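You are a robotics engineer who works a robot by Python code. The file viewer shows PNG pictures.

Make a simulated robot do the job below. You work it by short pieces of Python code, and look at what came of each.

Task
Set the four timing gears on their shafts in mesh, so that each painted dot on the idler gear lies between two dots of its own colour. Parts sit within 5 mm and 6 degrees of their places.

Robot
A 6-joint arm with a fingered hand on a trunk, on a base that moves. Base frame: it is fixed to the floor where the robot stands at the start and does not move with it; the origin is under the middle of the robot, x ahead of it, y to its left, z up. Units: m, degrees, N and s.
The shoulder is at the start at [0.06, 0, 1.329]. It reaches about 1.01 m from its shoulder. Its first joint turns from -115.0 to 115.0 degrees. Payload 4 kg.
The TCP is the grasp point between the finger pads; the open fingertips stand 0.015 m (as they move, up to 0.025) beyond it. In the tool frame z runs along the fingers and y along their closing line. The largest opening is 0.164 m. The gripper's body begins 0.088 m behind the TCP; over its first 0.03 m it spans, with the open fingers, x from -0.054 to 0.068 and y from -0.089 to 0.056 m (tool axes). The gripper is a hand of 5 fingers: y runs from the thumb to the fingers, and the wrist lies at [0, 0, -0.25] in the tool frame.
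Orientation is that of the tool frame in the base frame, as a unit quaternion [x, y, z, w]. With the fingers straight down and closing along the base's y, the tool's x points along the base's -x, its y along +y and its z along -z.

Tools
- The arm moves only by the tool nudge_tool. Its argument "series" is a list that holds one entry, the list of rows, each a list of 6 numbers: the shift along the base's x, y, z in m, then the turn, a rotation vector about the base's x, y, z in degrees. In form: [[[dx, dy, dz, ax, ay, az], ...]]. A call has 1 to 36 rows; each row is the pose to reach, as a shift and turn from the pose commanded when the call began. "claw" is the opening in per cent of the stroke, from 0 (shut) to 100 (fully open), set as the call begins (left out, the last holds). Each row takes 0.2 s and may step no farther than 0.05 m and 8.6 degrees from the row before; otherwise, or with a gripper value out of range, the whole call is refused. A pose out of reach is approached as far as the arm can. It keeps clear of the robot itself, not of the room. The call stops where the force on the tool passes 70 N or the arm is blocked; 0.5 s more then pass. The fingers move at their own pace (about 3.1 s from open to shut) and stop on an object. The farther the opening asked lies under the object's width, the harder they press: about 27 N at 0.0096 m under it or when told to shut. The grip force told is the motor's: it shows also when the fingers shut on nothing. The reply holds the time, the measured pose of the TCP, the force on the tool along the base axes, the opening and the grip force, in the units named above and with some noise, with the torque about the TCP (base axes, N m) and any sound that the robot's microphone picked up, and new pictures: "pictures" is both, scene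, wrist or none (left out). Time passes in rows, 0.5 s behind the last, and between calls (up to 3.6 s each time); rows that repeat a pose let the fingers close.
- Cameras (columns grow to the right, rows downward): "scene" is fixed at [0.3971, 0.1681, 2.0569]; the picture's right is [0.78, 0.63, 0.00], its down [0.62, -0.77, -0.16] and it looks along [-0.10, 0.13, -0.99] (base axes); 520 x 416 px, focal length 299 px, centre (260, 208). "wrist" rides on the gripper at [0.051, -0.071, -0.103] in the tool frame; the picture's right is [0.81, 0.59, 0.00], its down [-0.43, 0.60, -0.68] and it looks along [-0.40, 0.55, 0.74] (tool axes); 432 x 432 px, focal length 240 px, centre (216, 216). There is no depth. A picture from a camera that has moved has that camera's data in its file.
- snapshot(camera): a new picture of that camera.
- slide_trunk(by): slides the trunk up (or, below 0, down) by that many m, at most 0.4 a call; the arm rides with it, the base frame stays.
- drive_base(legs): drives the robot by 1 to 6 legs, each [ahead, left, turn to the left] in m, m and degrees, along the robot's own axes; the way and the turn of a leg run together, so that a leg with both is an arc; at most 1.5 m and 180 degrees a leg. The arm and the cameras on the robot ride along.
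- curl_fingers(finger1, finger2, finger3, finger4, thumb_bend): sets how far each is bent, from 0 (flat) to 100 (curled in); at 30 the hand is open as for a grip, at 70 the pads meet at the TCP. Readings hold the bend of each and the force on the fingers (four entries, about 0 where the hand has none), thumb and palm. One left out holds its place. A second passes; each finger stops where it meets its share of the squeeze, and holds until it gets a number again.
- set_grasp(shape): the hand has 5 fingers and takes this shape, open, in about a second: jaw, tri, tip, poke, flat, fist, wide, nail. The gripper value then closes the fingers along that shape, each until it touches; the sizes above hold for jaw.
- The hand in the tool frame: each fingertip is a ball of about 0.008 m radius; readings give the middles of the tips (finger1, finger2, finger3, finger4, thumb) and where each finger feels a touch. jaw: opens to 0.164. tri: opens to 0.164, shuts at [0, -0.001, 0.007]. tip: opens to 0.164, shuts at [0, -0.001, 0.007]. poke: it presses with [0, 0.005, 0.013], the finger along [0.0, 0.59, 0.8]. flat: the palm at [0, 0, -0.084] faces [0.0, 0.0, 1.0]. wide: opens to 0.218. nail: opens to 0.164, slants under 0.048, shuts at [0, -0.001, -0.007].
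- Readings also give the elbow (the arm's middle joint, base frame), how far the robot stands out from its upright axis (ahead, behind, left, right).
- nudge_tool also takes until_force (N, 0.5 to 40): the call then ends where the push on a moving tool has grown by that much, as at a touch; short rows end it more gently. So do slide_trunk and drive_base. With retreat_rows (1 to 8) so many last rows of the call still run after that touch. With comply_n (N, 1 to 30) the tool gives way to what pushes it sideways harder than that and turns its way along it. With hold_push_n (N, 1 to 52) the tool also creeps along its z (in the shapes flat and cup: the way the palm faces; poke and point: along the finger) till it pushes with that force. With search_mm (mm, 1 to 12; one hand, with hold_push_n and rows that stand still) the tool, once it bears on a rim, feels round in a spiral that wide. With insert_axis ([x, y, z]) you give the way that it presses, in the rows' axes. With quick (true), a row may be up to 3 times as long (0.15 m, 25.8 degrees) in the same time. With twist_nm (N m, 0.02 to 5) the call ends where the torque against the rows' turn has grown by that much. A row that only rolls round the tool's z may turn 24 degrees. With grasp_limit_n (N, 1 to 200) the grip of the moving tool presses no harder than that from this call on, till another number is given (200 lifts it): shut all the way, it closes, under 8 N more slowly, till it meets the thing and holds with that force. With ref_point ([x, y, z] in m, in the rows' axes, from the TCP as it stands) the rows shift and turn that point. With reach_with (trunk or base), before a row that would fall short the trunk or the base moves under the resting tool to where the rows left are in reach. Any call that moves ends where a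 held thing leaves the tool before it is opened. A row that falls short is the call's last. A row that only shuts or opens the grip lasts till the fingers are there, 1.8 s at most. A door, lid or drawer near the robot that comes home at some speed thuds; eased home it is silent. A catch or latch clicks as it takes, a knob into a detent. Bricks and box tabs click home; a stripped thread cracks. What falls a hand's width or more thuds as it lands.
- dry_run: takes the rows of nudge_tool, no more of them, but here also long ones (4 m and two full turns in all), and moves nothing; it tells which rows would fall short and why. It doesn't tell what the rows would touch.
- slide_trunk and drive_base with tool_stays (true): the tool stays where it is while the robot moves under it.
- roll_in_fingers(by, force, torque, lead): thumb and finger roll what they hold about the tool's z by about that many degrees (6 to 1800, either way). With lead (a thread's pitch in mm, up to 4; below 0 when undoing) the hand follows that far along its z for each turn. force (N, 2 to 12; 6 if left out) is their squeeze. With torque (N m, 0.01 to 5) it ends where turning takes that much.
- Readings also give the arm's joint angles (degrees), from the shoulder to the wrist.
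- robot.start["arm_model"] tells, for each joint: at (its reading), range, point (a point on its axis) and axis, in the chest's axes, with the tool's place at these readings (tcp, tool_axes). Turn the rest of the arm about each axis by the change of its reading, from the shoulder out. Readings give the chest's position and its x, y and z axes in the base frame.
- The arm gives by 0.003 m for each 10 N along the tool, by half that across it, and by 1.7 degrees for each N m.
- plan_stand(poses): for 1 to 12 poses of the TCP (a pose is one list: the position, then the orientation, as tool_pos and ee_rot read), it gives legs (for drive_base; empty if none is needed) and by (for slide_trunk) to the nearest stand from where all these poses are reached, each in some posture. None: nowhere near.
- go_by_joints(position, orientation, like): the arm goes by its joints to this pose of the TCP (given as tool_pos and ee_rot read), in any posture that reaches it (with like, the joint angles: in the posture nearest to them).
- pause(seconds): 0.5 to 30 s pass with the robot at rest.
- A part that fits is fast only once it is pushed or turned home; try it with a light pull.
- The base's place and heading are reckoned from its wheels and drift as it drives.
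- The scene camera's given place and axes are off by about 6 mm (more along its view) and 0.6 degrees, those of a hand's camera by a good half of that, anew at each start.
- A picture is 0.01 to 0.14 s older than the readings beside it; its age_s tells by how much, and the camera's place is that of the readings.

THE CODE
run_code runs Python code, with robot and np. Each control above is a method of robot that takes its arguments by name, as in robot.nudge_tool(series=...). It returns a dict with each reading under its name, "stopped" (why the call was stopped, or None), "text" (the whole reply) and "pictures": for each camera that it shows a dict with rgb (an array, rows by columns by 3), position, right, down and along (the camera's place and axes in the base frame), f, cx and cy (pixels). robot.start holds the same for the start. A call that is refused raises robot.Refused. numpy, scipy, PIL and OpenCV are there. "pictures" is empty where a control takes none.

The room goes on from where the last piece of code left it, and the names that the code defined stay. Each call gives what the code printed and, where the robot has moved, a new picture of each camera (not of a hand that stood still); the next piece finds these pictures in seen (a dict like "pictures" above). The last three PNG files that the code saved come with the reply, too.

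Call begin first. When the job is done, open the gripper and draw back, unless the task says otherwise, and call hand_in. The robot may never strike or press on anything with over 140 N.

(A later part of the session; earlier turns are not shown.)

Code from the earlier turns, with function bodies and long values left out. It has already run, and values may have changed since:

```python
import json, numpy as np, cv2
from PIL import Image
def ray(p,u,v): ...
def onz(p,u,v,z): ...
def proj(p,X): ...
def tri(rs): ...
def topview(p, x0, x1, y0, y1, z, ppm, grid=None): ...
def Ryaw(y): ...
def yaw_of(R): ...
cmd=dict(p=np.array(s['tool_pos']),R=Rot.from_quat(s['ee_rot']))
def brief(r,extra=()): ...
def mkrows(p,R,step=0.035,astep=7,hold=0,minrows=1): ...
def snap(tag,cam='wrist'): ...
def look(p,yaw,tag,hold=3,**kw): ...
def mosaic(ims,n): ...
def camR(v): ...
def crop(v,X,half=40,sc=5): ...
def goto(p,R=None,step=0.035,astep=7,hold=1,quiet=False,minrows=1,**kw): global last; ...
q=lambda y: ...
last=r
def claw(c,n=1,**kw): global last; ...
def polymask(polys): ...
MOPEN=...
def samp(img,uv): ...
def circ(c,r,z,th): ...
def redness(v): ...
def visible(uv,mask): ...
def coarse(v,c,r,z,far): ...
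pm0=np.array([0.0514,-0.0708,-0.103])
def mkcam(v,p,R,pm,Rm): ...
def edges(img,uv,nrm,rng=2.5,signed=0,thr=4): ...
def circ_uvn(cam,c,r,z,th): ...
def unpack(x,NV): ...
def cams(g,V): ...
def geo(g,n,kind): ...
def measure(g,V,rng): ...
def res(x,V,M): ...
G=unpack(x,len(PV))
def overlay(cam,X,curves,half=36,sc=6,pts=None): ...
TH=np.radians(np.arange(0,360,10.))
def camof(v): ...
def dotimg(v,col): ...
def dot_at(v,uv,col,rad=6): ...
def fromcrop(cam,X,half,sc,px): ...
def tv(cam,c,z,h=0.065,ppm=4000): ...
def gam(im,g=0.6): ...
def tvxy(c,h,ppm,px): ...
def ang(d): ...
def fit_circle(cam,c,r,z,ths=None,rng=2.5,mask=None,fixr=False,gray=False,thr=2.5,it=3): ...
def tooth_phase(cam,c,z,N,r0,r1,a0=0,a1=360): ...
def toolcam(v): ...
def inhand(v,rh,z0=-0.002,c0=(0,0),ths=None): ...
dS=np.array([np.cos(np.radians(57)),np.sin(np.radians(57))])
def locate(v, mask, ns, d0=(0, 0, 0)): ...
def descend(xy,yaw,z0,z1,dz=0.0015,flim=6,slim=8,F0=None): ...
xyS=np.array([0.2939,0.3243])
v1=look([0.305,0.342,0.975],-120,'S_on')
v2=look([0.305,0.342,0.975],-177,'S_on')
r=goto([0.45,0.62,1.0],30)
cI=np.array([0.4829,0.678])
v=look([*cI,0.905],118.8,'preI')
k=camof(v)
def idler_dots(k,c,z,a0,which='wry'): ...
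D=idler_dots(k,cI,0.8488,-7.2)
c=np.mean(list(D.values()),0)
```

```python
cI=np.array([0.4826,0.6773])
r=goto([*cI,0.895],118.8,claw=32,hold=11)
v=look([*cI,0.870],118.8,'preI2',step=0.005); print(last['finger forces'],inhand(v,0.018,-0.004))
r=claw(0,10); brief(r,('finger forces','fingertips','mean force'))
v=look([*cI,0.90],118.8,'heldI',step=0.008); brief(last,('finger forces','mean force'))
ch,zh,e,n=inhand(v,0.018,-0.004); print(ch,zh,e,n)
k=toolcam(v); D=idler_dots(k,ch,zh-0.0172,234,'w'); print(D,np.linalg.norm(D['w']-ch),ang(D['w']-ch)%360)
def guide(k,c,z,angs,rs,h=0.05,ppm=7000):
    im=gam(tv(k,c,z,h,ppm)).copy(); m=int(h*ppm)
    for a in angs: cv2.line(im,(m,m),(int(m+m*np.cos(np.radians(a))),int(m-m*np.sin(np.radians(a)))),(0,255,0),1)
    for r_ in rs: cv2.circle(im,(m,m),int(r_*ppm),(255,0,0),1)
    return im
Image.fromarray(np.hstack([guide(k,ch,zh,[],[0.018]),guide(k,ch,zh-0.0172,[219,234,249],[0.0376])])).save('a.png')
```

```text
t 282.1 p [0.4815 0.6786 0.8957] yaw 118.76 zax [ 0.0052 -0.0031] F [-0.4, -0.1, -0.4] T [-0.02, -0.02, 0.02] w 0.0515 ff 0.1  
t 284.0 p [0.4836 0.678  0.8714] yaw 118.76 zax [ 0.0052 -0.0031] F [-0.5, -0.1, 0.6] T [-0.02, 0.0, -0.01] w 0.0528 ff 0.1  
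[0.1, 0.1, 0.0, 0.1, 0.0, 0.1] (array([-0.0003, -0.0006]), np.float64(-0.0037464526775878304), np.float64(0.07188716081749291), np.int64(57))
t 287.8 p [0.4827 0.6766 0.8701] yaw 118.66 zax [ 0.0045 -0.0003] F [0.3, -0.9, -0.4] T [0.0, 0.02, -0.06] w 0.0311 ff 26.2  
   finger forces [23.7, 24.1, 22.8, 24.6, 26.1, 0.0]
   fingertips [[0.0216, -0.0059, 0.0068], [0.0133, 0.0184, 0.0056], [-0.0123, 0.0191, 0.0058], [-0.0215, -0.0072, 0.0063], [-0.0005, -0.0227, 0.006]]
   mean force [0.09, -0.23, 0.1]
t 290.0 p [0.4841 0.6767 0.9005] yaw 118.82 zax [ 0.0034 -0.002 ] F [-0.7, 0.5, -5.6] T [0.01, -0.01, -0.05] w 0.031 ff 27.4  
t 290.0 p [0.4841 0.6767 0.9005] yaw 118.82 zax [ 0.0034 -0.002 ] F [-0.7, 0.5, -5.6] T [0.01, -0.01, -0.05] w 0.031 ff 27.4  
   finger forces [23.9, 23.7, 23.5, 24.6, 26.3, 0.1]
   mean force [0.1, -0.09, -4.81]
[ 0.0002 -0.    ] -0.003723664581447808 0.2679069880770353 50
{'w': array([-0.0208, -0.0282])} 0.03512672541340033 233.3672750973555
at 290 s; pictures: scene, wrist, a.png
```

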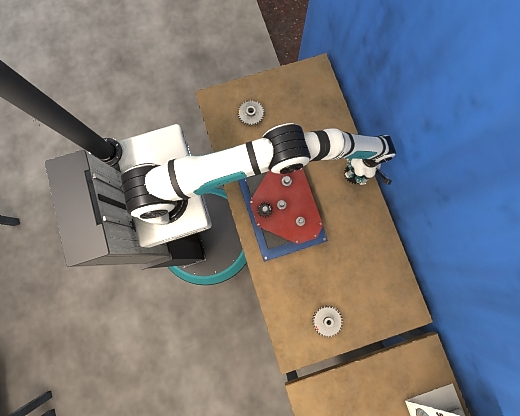

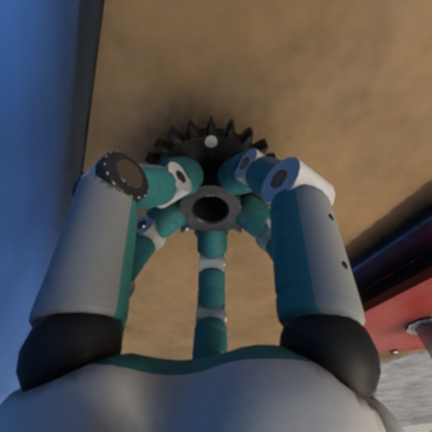

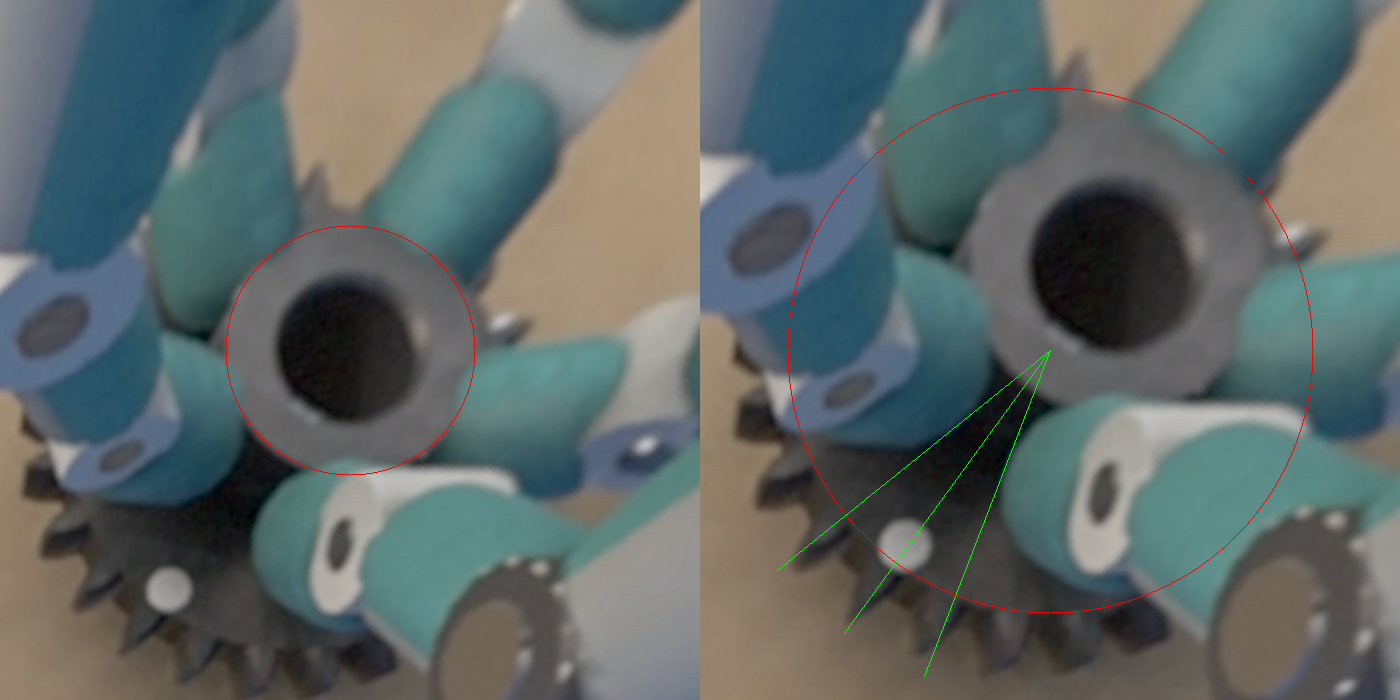

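```python
r=goto([*cI,0.99],118.8,step=0.02)
r=goto([*(G['c']['I']+0.055*dS),0.99],3.6,step=0.025,astep=6)
vI=look([*(G['c']['I']+0.055*dS),0.972],3.6,'hovI',step=0.01)
MI=polymask([[(0,432),(0,200),(70,160),(105,148),(140,140),(165,118),(210,110),(255,118),(280,145),(345,180),(432,200),(432,432)]])
d,e,n,cam=locate(vI,MI,['I']); print(d,e,n, vI['tool_pos']-vI['cmdp'], vI['position']-(vI['cmdp']+vI['cmdR'].apply(pm0)))
v2=look([*(G['c']['I']+0.045*dS),0.968],3.6,'hovI2',step=0.01)
d2,e,n,cam2=locate(v2,MI,['I']); print(d2,e,n, v2['tool_pos']-v2['cmdp'], v2['position']-(v2['cmdp']+v2['cmdR'].apply(pm0)))
for v in (vI,v2):
    ch,zh,e,n=inhand(v,0.018,-0.004); k=toolcam(v); D=idler_dots(k,ch,zh-0.0172,234,'w'); print(ch,zh,e,D,np.linalg.norm(D['w']-ch),ang(D['w']-ch)%360)
Image.fromarray(mosaic([overlay(c_,[*G['c']['I'],0.905],[circ(*geo(G,'I',k),TH) for k in 'tc'],45,6) for c_ in (cam,cam2)],2)).save('a.png')
```

```text
t 291.5 p [0.4838 0.6763 0.9887] yaw 118.56 zax [ 0.0034 -0.002 ] F [-0.2, 0.1, -6.0] T [-0.03, 0.05, -0.01] w 0.031 ff 27.1  
t 296.2 p [0.3639 0.4311 0.9905] yaw 3.78 zax [-0.0018 -0.0061] F [0.2, -0.2, -5.5] T [0.03, 0.0, 0.0] w 0.0311 ff 27.5  
t 297.2 p [0.3628 0.4292 0.9736] yaw 3.78 zax [-0.0018 -0.0061] F [-0.2, -0.2, -5.2] T [0.01, -0.03, -0.02] w 0.0313 ff 26.8  
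[-0.0679 -1.6498  2.3133] 0.20055949045523702 42 [ 0.0009 -0.001   0.0016] [0.0015 0.0008 0.0012]
t 298.3 p [0.3585 0.4211 0.9669] yaw 3.78 zax [-0.0018 -0.0061] F [-0.3, 0.5, -5.4] T [0.04, -0.01, -0.02] w 0.0313 ff 27.0  
[ 0.2194 -1.1889  2.5292] 0.1706260901834485 40 [ 0.0021 -0.0007 -0.0011] [ 0.0007 -0.0001  0.0011]
[ 0.0006 -0.    ] -0.004403453379637545 0.3312507184221456 {'w': array([-0.0204, -0.0283])} 0.03527099856751613 233.3005241727668
[ 0.0005 -0.0004] -0.0039784442028276 0.36244496177391383 {'w': array([-0.0206, -0.0285])} 0.035054524267415066 233.08269365967794
at 298 s; pictures: scene, wrist, a.png
```

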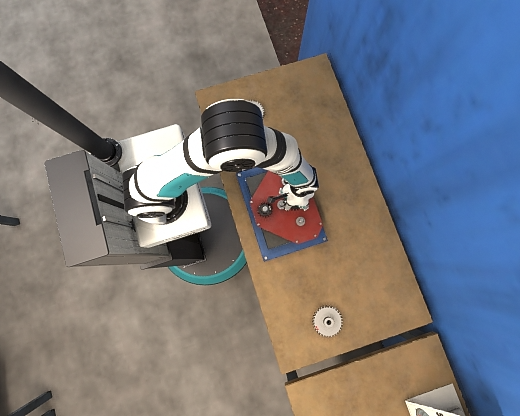

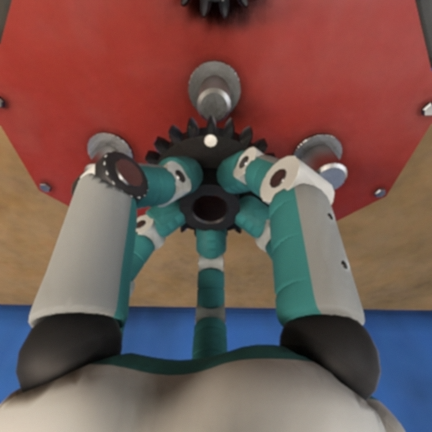

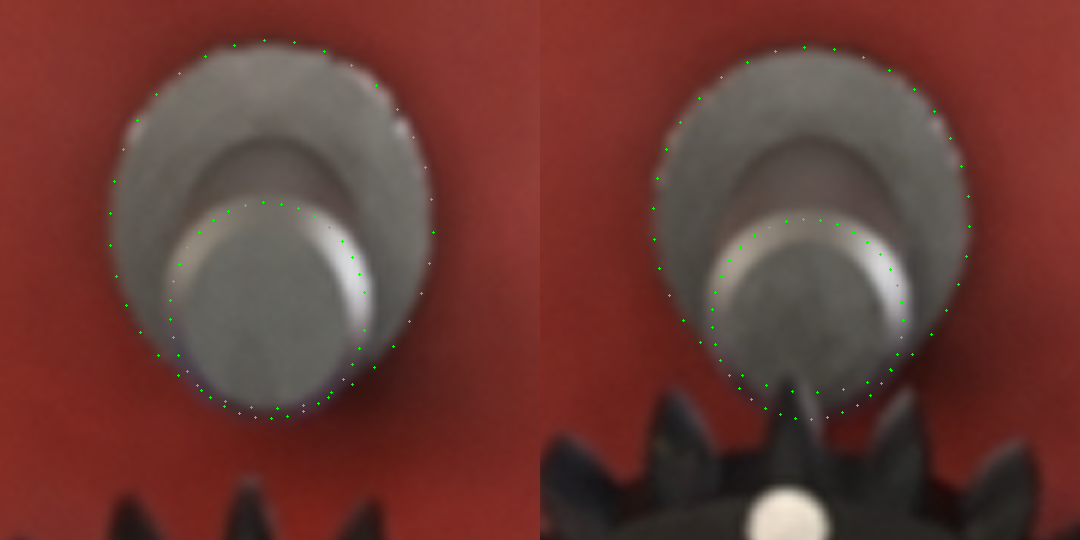

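```python
xyI=np.array([0.3310,0.3853]); yI=3.8
v=look([*xyI,0.968],yI,'overI',step=0.01)
o=descend(xyI,yI,0.961,0.9425,flim=2)
v=look(cmd['p'],yI,'meshI')
Image.fromarray(gam(v['rgb'][40:190,140:290])).resize((900,900),Image.BICUBIC).save('a.png')
```

```text
t 300.4 p [0.332  0.3855 0.9701] yaw 3.78 zax [-0.0018 -0.0061] F [-0.2, 0.0, -5.5] T [-0.01, 0.01, -0.03] w 0.0313 ff 27.1  
0.9610 [0.3335, 0.386, 0.9616] [-0.24 -0.02 -5.29] [-0.02, -0.02, 0.03] 0.0313  []
0.9595 [0.331, 0.3859, 0.9608] [ 0.09 -0.08 -5.15] [0.02, 0.0, 0.0] 0.0313  []
0.9580 [0.3317, 0.3861, 0.9608] [-0.26 -0.21 -4.91] [0.0, -0.01, 0.01] 0.0313  []
0.9565 [0.332, 0.3861, 0.9567] [ 0.26 -0.15 -4.72] [-0.04, 0.03, -0.01] 0.0313  []
0.9550 [0.33, 0.3847, 0.9567] [ 0.54 -1.69 -2.66] [-0.09, -0.05, 0.0] 0.0313  []
0.9535 [0.3317, 0.3858, 0.9533] [ 0.64 -2.05 -4.34] [-0.1, 0.01, 0.0] 0.0313  []
0.9520 [0.3319, 0.3855, 0.952] [ 0.1  -1.7  -4.62] [-0.1, -0.01, 0.01] 0.0313  []
0.9505 [0.3309, 0.3852, 0.9505] [ 0.53 -2.59 -5.08] [-0.08, 0.0, -0.03] 0.0314  []
0.9490 [0.3318, 0.3846, 0.9489] [-1.05 -0.38 -5.08] [-0.02, 0.03, 0.01] 0.0314  []
0.9475 [0.3327, 0.3842, 0.9475] [-0.35 -0.42 -5.09] [-0.02, 0.04, -0.01] 0.0314  []
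0.9460 [0.3326, 0.3843, 0.947] [-0.65 -0.8  -4.52] [-0.07, 0.02, -0.01] 0.0314  []
0.9445 [0.332, 0.3848, 0.945] [-0.76 -1.99 -4.95] [-0.09, 0.02, -0.02] 0.0314  []
0.9430 [0.3315, 0.385, 0.9426] [ 0.47 -1.85 -4.57] [-0.06, 0.02, 0.01] 0.0316  []
t 310.5 p [0.3313 0.385  0.9425] yaw 3.78 zax [ 0.0001 -0.004 ] F [1.4, -1.5, -5.2] T [-0.03, -0.01, -0.04] w 0.0315 ff 26.9
at 311 s; pictures: scene, wrist, a.png
```

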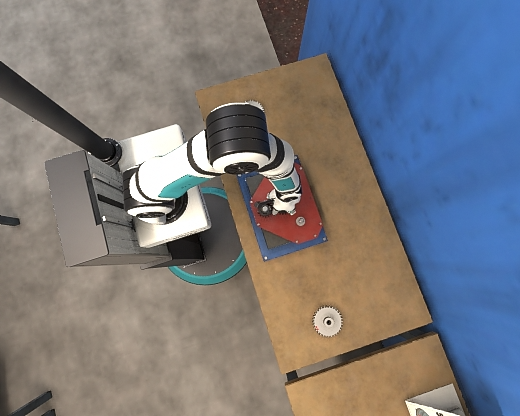

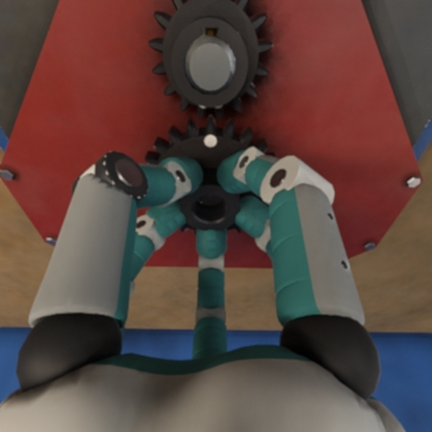

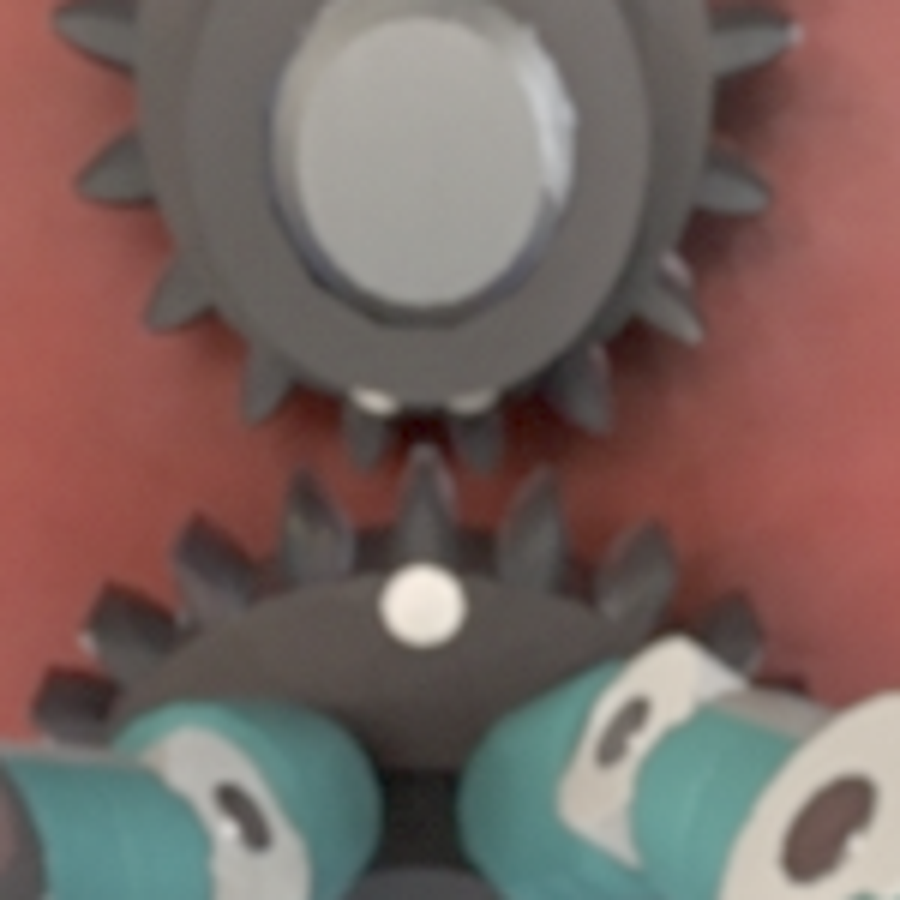

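```python
xyI=np.array([0.3310,0.3848])
o=descend(xyI,yI,0.9415,0.918,flim=2)
v=look(cmd['p'],yI,'seatI')
Image.fromarray(gam(v['rgb'][70:250,120:300])).resize((900,900),Image.BICUBIC).save('a.png')
```

```text
0.9415 [0.3318, 0.3846, 0.9417] [-0.03 -0.12 -4.88] [-0.02, 0.0, 0.01] 0.0315  []
0.9400 [0.332, 0.3845, 0.9395] [-0.01  0.   -5.55] [-0.02, -0.04, 0.03] 0.0315  []
0.9385 [0.3317, 0.3849, 0.9377] [ 0.6  -0.69 -5.02] [-0.02, 0.01, 0.01] 0.0315  []
0.9370 [0.3309, 0.3837, 0.936] [ 1.75 -0.49 -4.67] [-0.02, -0.04, 0.01] 0.0315  []
0.9355 [0.3317, 0.3838, 0.935] [ 0.88 -0.08 -5.18] [-0.02, -0.02, -0.02] 0.0315  []
0.9340 [0.3309, 0.3844, 0.9338] [ 0.33 -0.52 -5.67] [0.0, -0.01, -0.03] 0.0315  []
0.9325 [0.3317, 0.3844, 0.9332] [ 0.99 -1.14 -4.78] [-0.01, -0.03, 0.04] 0.0315  []
0.9310 [0.3324, 0.3838, 0.9309] [-0.47 -0.14 -5.1 ] [0.0, 0.04, 0.02] 0.0313  []
0.9295 [0.3325, 0.3839, 0.9304] [-0.47 -1.71 -4.38] [-0.03, 0.02, -0.01] 0.0315  []
0.9280 [0.3326, 0.3843, 0.929] [ 1.01 -1.46 -4.58] [0.0, -0.01, 0.01] 0.0316  []
0.9265 [0.3329, 0.3846, 0.9263] [ 0.72 -2.02 -4.99] [-0.01, -0.01, 0.01] 0.0316  []
0.9250 [0.333, 0.3846, 0.9258] [ 1.9  -1.62 -1.89] [0.02, 0.03, 0.0] 0.0316  []
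0.9235 [0.3333, 0.3845, 0.9263] [ 0.9  -2.76  5.52] [0.03, 0.03, -0.08] 0.0316  []
t 320.9 p [0.3333 0.3845 0.9263] yaw 3.55 zax [-0.0039 -0.0041] F [0.5, -3.3, 5.7] T [-0.01, 0.06, -0.03] w 0.0316 ff 27.5
at 321 s; pictures: scene, wrist, a.png
```

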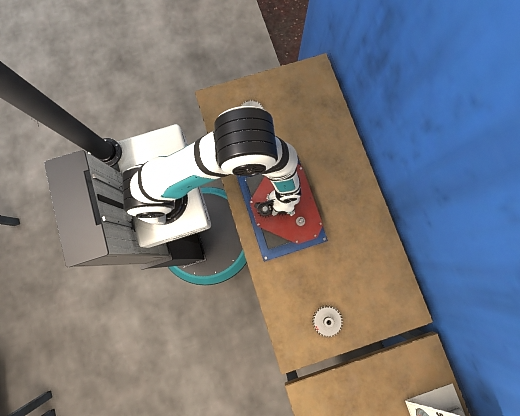

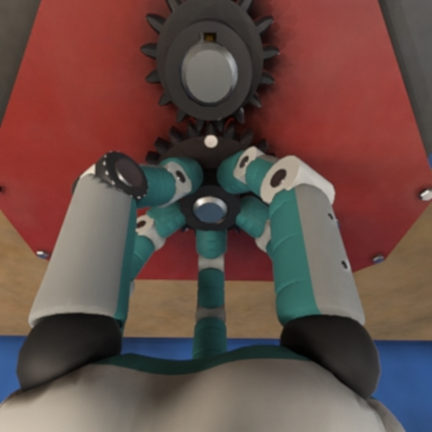

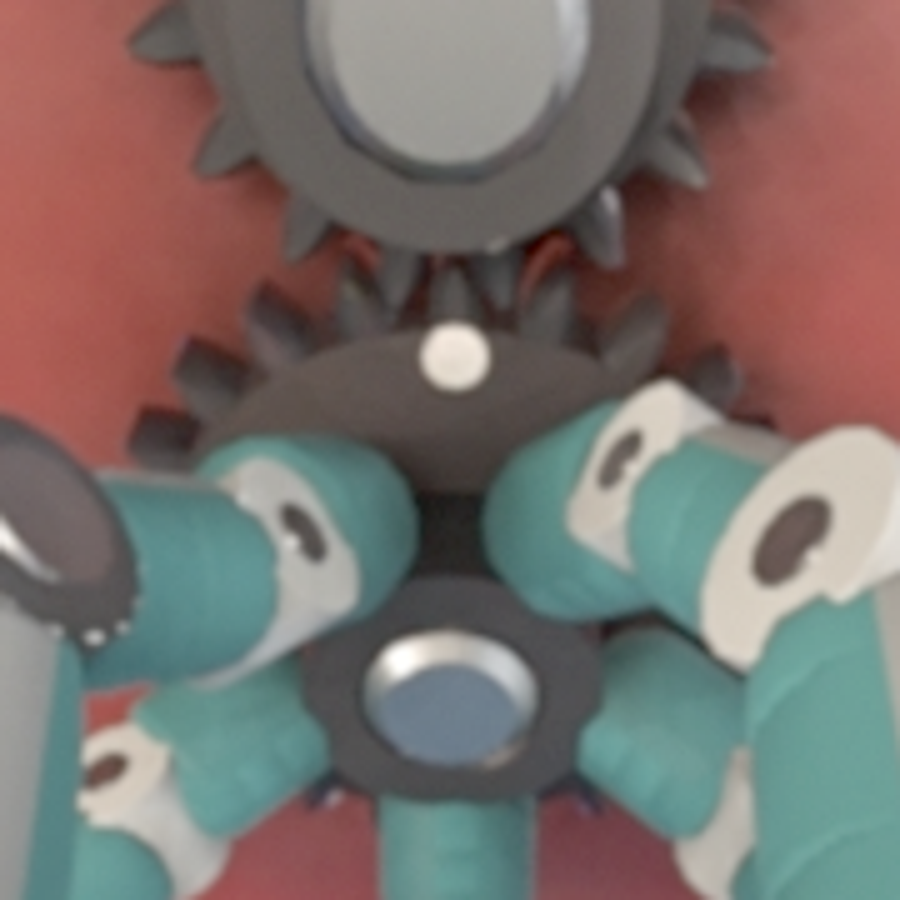

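```python
r=goto([*xyI,0.925],yI,hold=2)
r=claw(29,8); brief(r,('finger forces',))
r=goto([*xyI,0.975],yI,step=0.01)
r=goto([0.335,0.385,0.99],yI,claw=100,hold=8)
v1=look([0.345,0.384,0.99],-58,'I_on')
d,e,n,cam=locate(v1,MOPEN,['R']); print(d,e,n); v1['cal']=cam
D=idler_dots(cam,G['c']['I'],0.9048,237); c=np.mean(list(D.values()),0); print(c,G['c']['I'],[(np.linalg.norm(d-c),ang(d-c)) for d in D.values()])
Image.fromarray(gam(tv(cam,G['c']['I'],0.9045,0.1,5000))).save('a.png')
r=goto([0.45,0.35,1.02],-30)
cR=np.array([0.749,0.147])
r=goto([*cR,1.02],16)
GR=[look([*cR,0.925],-100,'r'),look([*cR,0.925],16,'r')]
CR=[camof(v) for v in GR]
Image.fromarray(mosaic([tv(k,cR,0.8485,0.07,4000) for k in CR]+[tv(k,cR,0.866,0.07,4000) for k in CR],2)).save('b.png')
```

```text
t 321.6 p [0.3333 0.3845 0.9265] yaw 3.78 zax [-0.0039 -0.0021] F [0.4, -2.3, 0.9] T [0.02, -0.01, -0.03] w 0.0316 ff 27.8  
t 325.1 p [0.3325 0.3845 0.9275] yaw 3.78 zax [-0.0019 -0.0041] F [0.1, 0.2, -0.5] T [0.02, 0.0, 0.01] w 0.047 ff 0.0  
   finger forces [0.1, 0.0, 0.1, 0.1, 0.0, 0.0]
t 326.4 p [0.3298 0.3841 0.9744] yaw 3.78 zax [-0.0019 -0.0021] F [0.0, -0.5, 0.5] T [0.0, -0.01, -0.01] w 0.047 ff 0.0  
t 328.7 p [0.3341 0.3843 0.9894] yaw 3.78 zax [-0.0019 -0.0041] F [-1.2, 0.5, 0.5] T [0.0, -0.01, -0.01] w 0.164 ff 0.0  
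t 331.1 p [0.3463 0.385  0.9898] yaw -58.00 zax [-0.0017  0.001 ] F [-0.9, -0.2, 0.1] T [0.03, 0.0, -0.01] w 0.164 ff 0.0  
[ 0.5233  0.0865 -0.6441] 0.15237484987204236 63
[0.3314 0.384 ] [0.3319 0.3841] [(np.float64(0.0346867296686576), np.float64(-122.58478487127763)), (np.float64(0.034822142634941135), np.float64(-2.6387826402894223)), (np.float64(0.03478299561160383), np.float64(117.58133708263217))]
t 332.7 p [0.4511 0.3514 1.0214] yaw -30.02 zax [-0.0077  0.0021] F [-0.1, 0.4, 0.1] T [0.01, -0.02, 0.02] w 0.164 ff 0.1  
t 336.0 p [0.7475 0.1456 1.0212] yaw 15.98 zax [-0.0017 -0.0023] F [0.9, 0.2, -0.2] T [0.01, 0.04, -0.01] w 0.164 ff 0.2  
t 340.2 p [0.7503 0.1456 0.9243] yaw -100.07 zax [0.0015 0.0013] F [0.1, 0.4, -0.3] T [-0.02, 0.0, 0.0] w 0.164 ff 0.0  
t 344.3 p [0.7489 0.1468 0.9241] yaw 15.98 zax [-0.004  -0.0006] F [0.8, -0.4, -0.6] T [0.05, 0.0, 0.02] w 0.164 ff 0.1
at 344 s; pictures: scene, wrist, a.png, b.png
```

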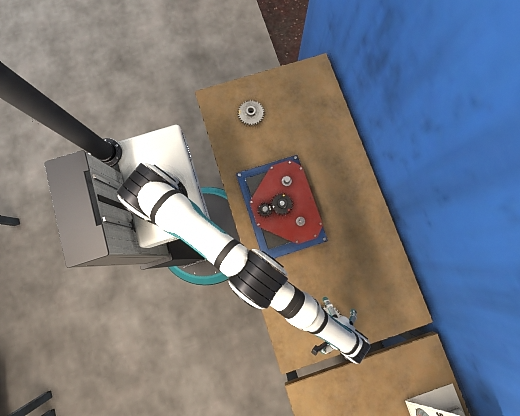

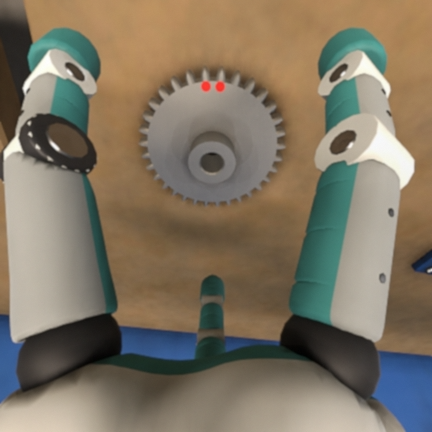

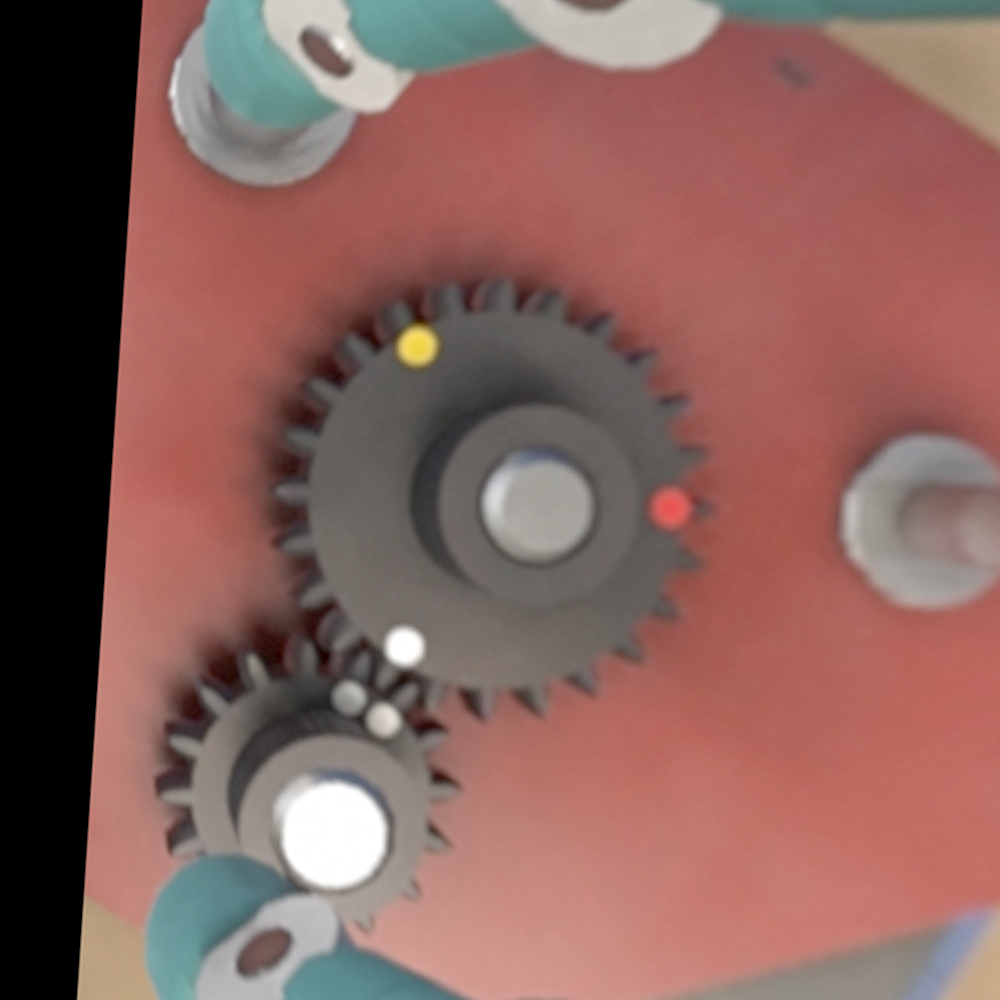

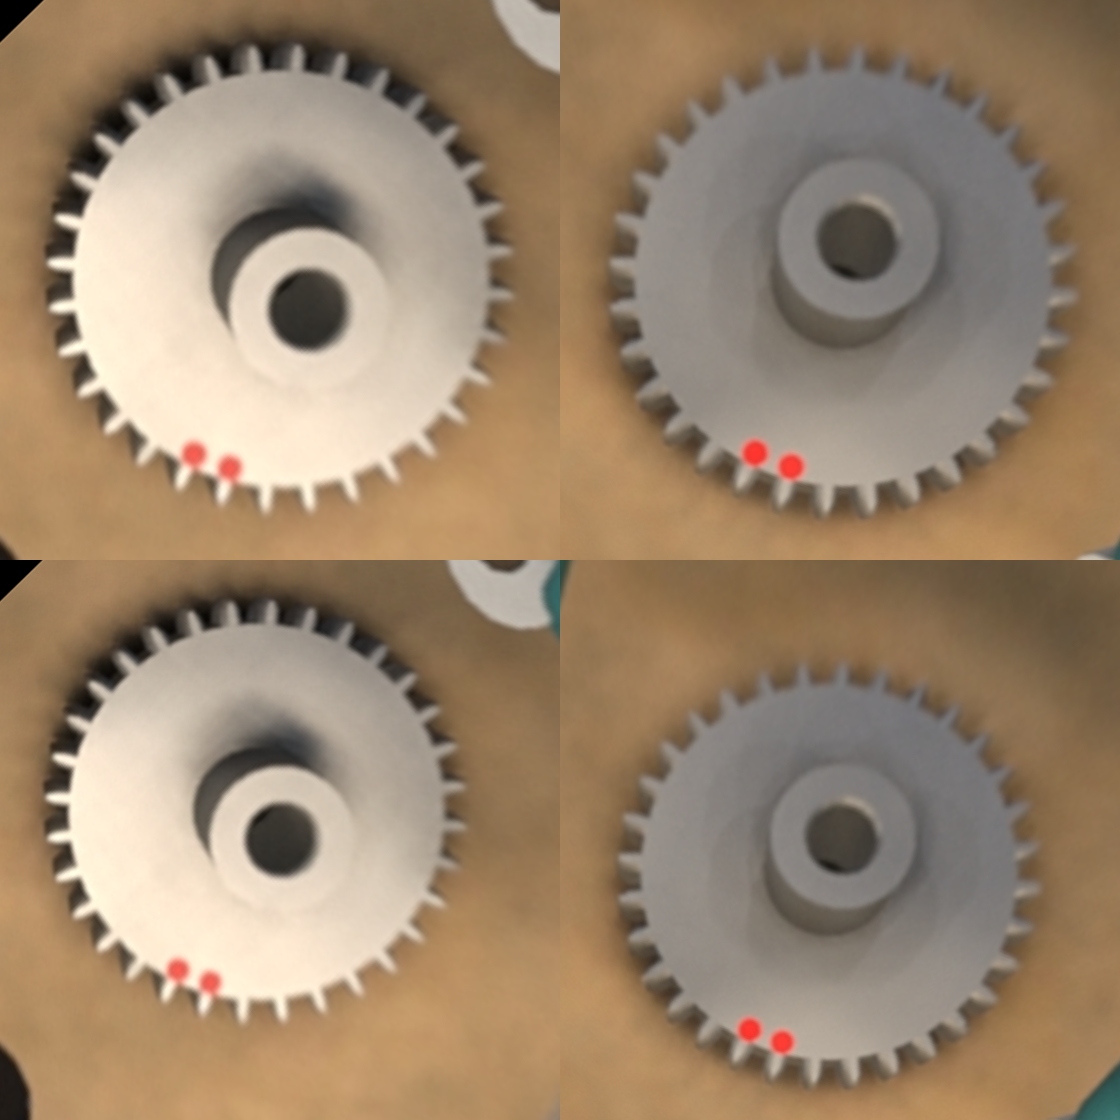

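```python
RD=0.04885
def pair_dots(k,c,z,a0,col,rad=6):
    out=[]
    for da in (-5.625,5.625):
        a=np.radians(a0+da); uv=dot_at(k,proj(k,[c[0]+RD*np.cos(a),c[1]+RD*np.sin(a),z]),col,rad)
        out.append(onz(k,*uv,z)[:2])
    m=np.mean(out,0)
    return m,ang(m-c[:2])%360,[round(np.linalg.norm(d-c[:2]),5) for d in out],np.linalg.norm(out[0]-out[1])
for k in CR:
    o=fit_circle(k,[0.7496,0.1474],0.018,0.866); print(o,pair_dots(k,o[0],0.8488,249.3,'r',5.5))
cR=np.array([0.7496,0.1474]); yp=249.3-234
r=goto([*cR,0.895],yp,claw=32,hold=11,step=0.01)
v=look([*cR,0.8705],yp,'preR2',step=0.005); print(last['finger forces'],inhand(v,0.018,-0.004))
```

```text
(array([0.7495, 0.1473]), np.float64(0.018062188391721752), np.float64(0.10597767260968105), np.int64(58)) (array([0.7319, 0.1017]), np.float64(248.89441404672897), [np.float64(0.04907), np.float64(0.04909)], np.float64(0.009633166114811659))
(array([0.7498, 0.1478]), np.float64(0.018073041649770527), np.float64(0.06595203368285496), np.int64(60)) (array([0.7323, 0.1019]), np.float64(249.11111773754226), [np.float64(0.04937), np.float64(0.04937)], np.float64(0.009627869637048106))
t 347.4 p [0.7506 0.1475 0.8937] yaw 15.40 zax [-0.0037 -0.0025] F [-0.7, -0.2, -0.5] T [-0.01, 0.02, -0.04] w 0.053 ff 0.2  
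t 349.1 p [0.7512 0.1466 0.8694] yaw 15.40 zax [-0.0037 -0.0025] F [-0.4, 0.6, -0.3] T [0.01, -0.01, -0.01] w 0.053 ff 0.0  
[0.1, 0.0, 0.0, 0.1, 0.0, 0.0] (array([-0.001 , -0.0006]), np.float64(-0.003765899566470998), np.float64(0.07726115078780538), np.int64(59))
at 349 s; pictures: scene, wrist
```

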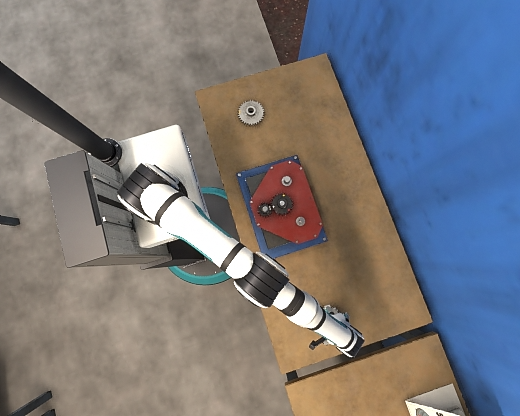

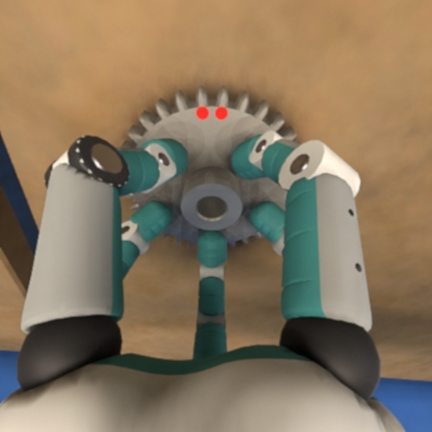

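```python
k=toolcam(v); ch,zh,e,n=inhand(v,0.018,-0.004); print('before',pair_dots(k,ch,zh-0.0172,234,'r',8))
r=goto([0.7490,0.1468,0.8700],yp,hold=1)
r=claw(0,10); brief(r,('finger forces','mean force'))
v=look([0.7490,0.1468,0.886],yp,'heldR',step=0.004); brief(last,('finger forces','mean force'))
def held(v,rh,col):
    ch,zh,e,n=inhand(v,rh,-0.004); k=toolcam(v); P=pair_dots(k,ch,zh-0.0172,234,col,8); print(ch,'%.4f %.2f'%(zh,e),P); return ch,zh,P
held(v,0.018,'r')
r=robot.pause(seconds=3)
v=look(cmd['p'],yp,'heldR'); ch,zh,P=held(v,0.018,'r'); k=toolcam(v)
Image.fromarray(np.hstack([guide(k,ch,zh,[],[0.018],0.065,5500),guide(k,ch,zh-0.0172,[234],[0.0516],0.065,5500)])).save('a.png')
```

```text
before (array([-0.0299, -0.0399]), np.float64(233.6006964453519), [np.float64(0.04902), np.float64(0.049)], np.float64(0.009483060611598692))
t 349.8 p [0.7497 0.1464 0.8686] yaw 15.40 zax [-0.0037 -0.0025] F [0.2, -0.4, -0.6] T [0.02, -0.04, -0.02] w 0.053 ff 0.1  
t 353.5 p [0.7485 0.1477 0.8677] yaw 15.51 zax [-0.0034 -0.0045] F [1.4, -0.8, 0.5] T [-0.05, -0.04, 0.04] w 0.0315 ff 26.2  
   finger forces [22.7, 22.3, 23.6, 25.0, 27.0, 0.0]
   mean force [0.61, -1.01, 0.12]
t 355.1 p [0.7501 0.1467 0.8863] yaw 15.40 zax [-0.0059 -0.0008] F [0.2, 0.1, -9.0] T [-0.01, -0.01, -0.02] w 0.0314 ff 26.8  
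t 355.1 p [0.7501 0.1467 0.8863] yaw 15.40 zax [-0.0059 -0.0008] F [0.2, 0.1, -9.0] T [-0.01, -0.01, -0.02] w 0.0314 ff 26.8  
   finger forces [22.5, 22.5, 23.5, 25.7, 26.5, 0.1]
   mean force [-0.35, -0.35, -8.85]
[0.0008 0.0005] -0.0025 0.12 (array([-0.0292, -0.038 ]), np.float64(232.15375076054394), [np.float64(0.04909), np.float64(0.04912)], np.float64(0.009498788030032242))
t 359.0 p [0.7501 0.1467 0.8863] yaw 15.40 zax [-0.0059 -0.0008] F [0.0, 0.2, -9.1] T [0.03, 0.01, 0.01] w 0.0314 ff 26.8  
[0.0006 0.0003] -0.0023 0.14 (array([-0.0288, -0.0387]), np.float64(232.9770526795708), [np.float64(0.04902), np.float64(0.0491)], np.float64(0.0094689028407947))
at 359 s; pictures: scene, wrist, a.png
```

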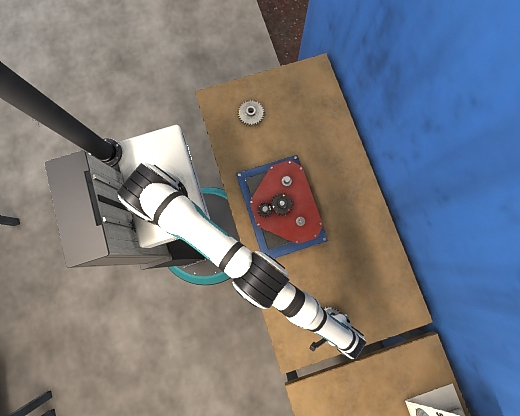

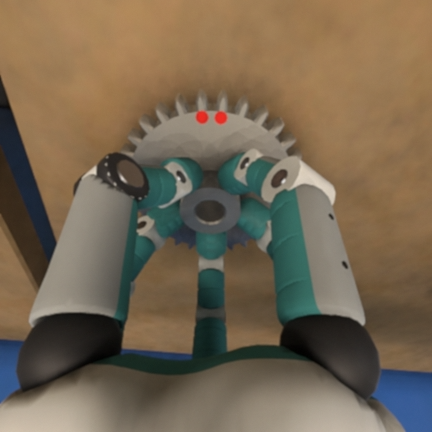

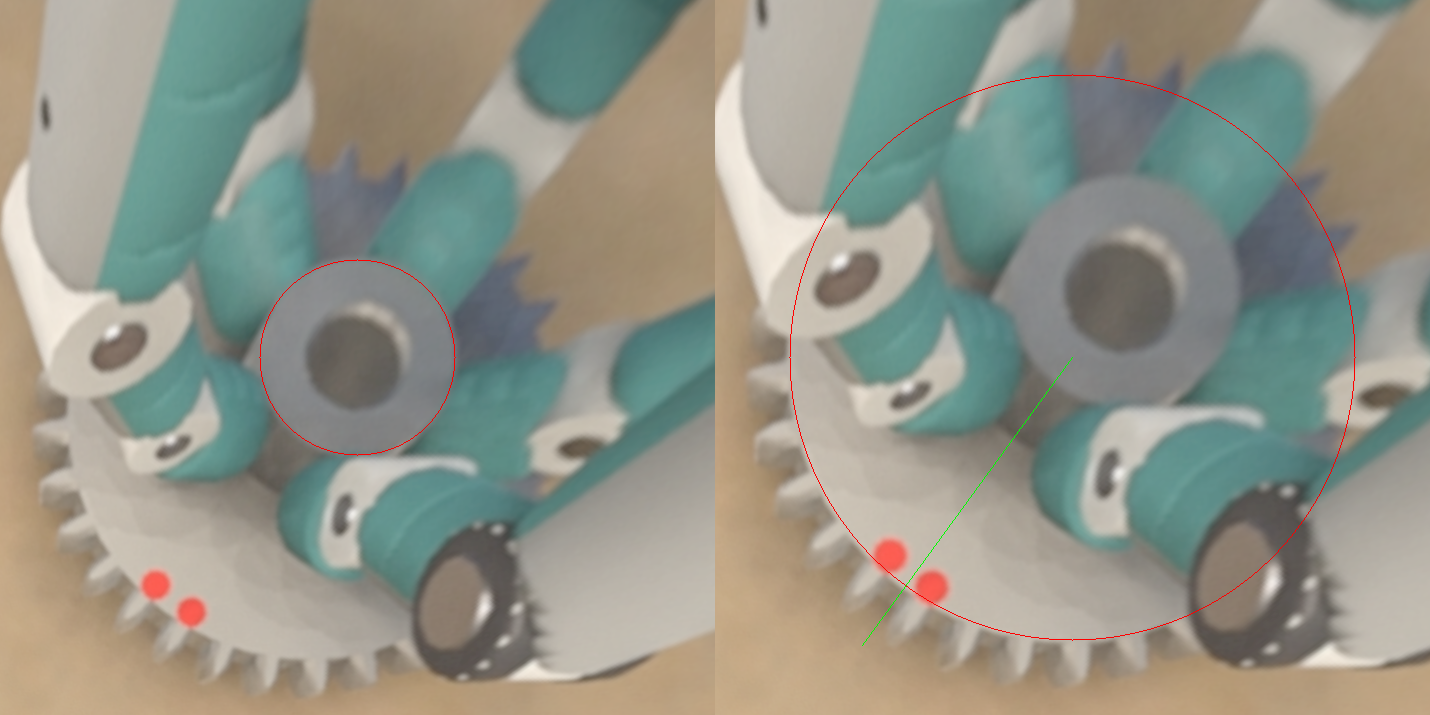

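```python
r=goto([0.749,0.147,0.99],yp,step=0.02)
dR=np.array([np.cos(np.radians(-3)),np.sin(np.radians(-3))])
yR=-56.0
r=goto([*(G['c']['R']+0.07*dR),0.99],yR,step=0.02,astep=5)
MB=polymask([[(0,432),(0,200),(70,160),(115,145),(135,110),(170,88),(210,82),(255,88),(290,115),(305,150),(345,180),(432,200),(432,432)]])
cs=[]
for off,z in [(0.07,0.972),(0.06,0.968)]:
    v=look([*(G['c']['R']+off*dR),z],yR,'hovR',step=0.01)
    d,e,n,cam=locate(v,MB,['R']); cs.append(cam); print(d,e,n, v['tool_pos']-v['cmdp'], v['position']-(v['cmdp']+v['cmdR'].apply(pm0)))
    held(v,0.018,'r')
Image.fromarray(mosaic([overlay(c_,[*G['c']['R'],0.905],[circ(*geo(G,'R',k),TH) for k in 'tc'],45,6) for c_ in cs],2)).save('a.png')
```

```text
t 360.8 p [0.7477 0.1464 0.9917] yaw 15.40 zax [-0.0059 -0.0008] F [-1.0, 0.1, -9.2] T [-0.01, 0.02, 0.01] w 0.0314 ff 26.3  
t 365.2 p [0.5019 0.3751 0.9894] yaw -55.79 zax [-0.0027 -0.0008] F [0.1, -0.9, -9.3] T [0.0, 0.03, 0.02] w 0.0314 ff 26.7  
t 366.3 p [0.5018 0.3737 0.9716] yaw -55.79 zax [0. 0.] F [-0.4, 0.2, -8.1] T [0.03, -0.01, -0.02] w 0.031 ff 26.3  
[ 0.6056 -1.0305 -0.2521] 0.21604272620395426 42 [ 0.002  -0.0016 -0.0004] [ 0.0009 -0.0013  0.0001]
[ 0.0005 -0.    ] -0.0022 0.13 (array([-0.0291, -0.0387]), np.float64(232.6212390962479), [np.float64(0.04887), np.float64(0.04892)], np.float64(0.009472145925561525))
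t 367.4 p [0.4912 0.3751 0.9683] yaw -55.79 zax [-0.0027 -0.0008] F [-0.2, 0.8, -9.4] T [-0.01, 0.01, 0.02] w 0.0309 ff 27.2  
[ 0.2879 -0.4198  0.5628] 0.17234374065676591 39 [ 0.0013 -0.0007  0.0003] [ 0.0006 -0.0014  0.0017]
[ 0.0004 -0.    ] -0.0022 0.11 (array([-0.0291, -0.0387]), np.float64(232.59904841611728), [np.float64(0.04887), np.float64(0.04891)], np.float64(0.00949998100630058))
at 367 s; pictures: scene, wrist, a.png
```

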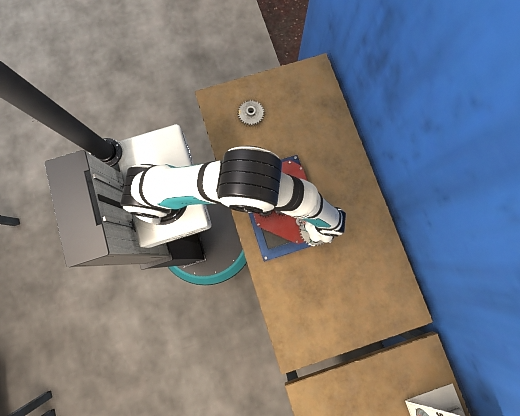

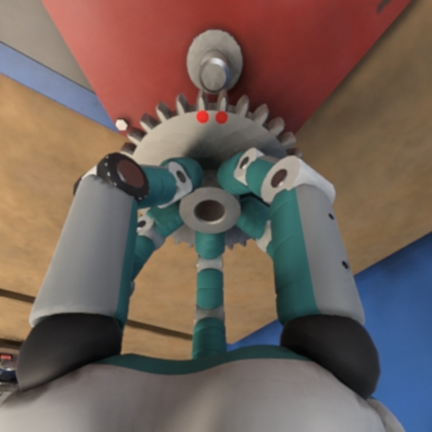

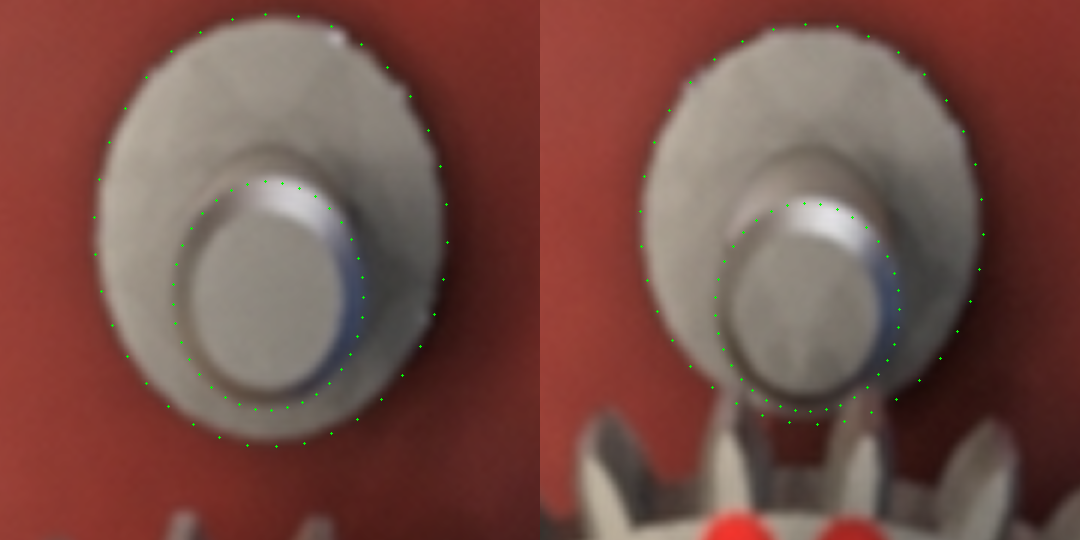

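```python
xyR=np.array([0.4287,0.3800]); yR=-55.9
v=look([*xyR,0.968],yR,'overR',step=0.01)
o=descend(xyR,yR,0.961,0.9425,flim=-1)
v=look(cmd['p'],yR,'meshR'); held(v,0.018,'r')
Image.fromarray(gam(v['rgb'][10:160,140:290],0.8)).resize((900,900),Image.BICUBIC).save('a.png')
```

```text
t 369.5 p [0.4295 0.3778 0.9687] yaw -55.79 zax [0. 0.] F [0.3, -0.7, -8.9] T [-0.03, 0.02, 0.01] w 0.031 ff 26.7  
0.9610 [0.43, 0.3824, 0.9598] [ 0.05  0.04 -9.52] [-0.01, 0.02, 0.0] 0.031  []
0.9595 [0.4299, 0.3804, 0.9589] [-0.33  0.16 -8.88] [-0.01, 0.01, 0.01] 0.0311  []
0.9580 [0.4275, 0.3805, 0.9574] [-0.28 -0.11 -8.86] [0.0, 0.01, 0.02] 0.0312  []
0.9565 [0.4299, 0.381, 0.9569] [-0.04  0.12 -8.93] [0.02, 0.02, -0.03] 0.0312  []
0.9550 [0.4302, 0.3789, 0.9539] [ 0.61 -0.94 -8.98] [-0.02, -0.02, -0.02] 0.0312  []
0.9535 [0.4297, 0.3792, 0.9531] [-0.57 -0.43 -8.59] [-0.02, 0.02, 0.0] 0.0312  []
0.9520 [0.4292, 0.3795, 0.9507] [ 0.54 -0.61 -8.68] [-0.03, -0.03, 0.0] 0.0311  []
0.9505 [0.4299, 0.3788, 0.9502] [-0.02 -0.45 -8.77] [0.02, -0.01, 0.0] 0.0308  []
0.9490 [0.4301, 0.3789, 0.949] [ 0.05 -0.16 -8.91] [0.02, -0.05, -0.04] 0.0308  []
0.9475 [0.4292, 0.3794, 0.9478] [-0.57 -1.36 -8.74] [-0.06, 0.02, -0.01] 0.0311  []
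0.9460 [0.4295, 0.3792, 0.9472] [-0.97 -2.37 -7.73] [-0.05, 0.02, 0.0] 0.0308  []
0.9445 [0.4285, 0.3793, 0.9453] [ 0.01 -1.45 -8.54] [-0.04, -0.03, -0.01] 0.0308  []
0.9430 [0.4296, 0.3805, 0.9432] [-0.13 -1.94 -8.81] [-0.06, 0.03, -0.03] 0.0308  []
t 384.4 p [0.4296 0.3805 0.9432] yaw -55.79 zax [-0.0009 -0.0018] F [-0.3, -2.4, -9.2] T [-0.05, 0.0, 0.02] w 0.0308 ff 26.7  
[ 0.0003 -0.0002] -0.0023 0.13 (array([-0.029 , -0.0389]), np.float64(232.86698371977238), [np.float64(0.04881), np.float64(0.04881)], np.float64(0.009491448138819854))
at 384 s; pictures: scene, wrist, a.png
```

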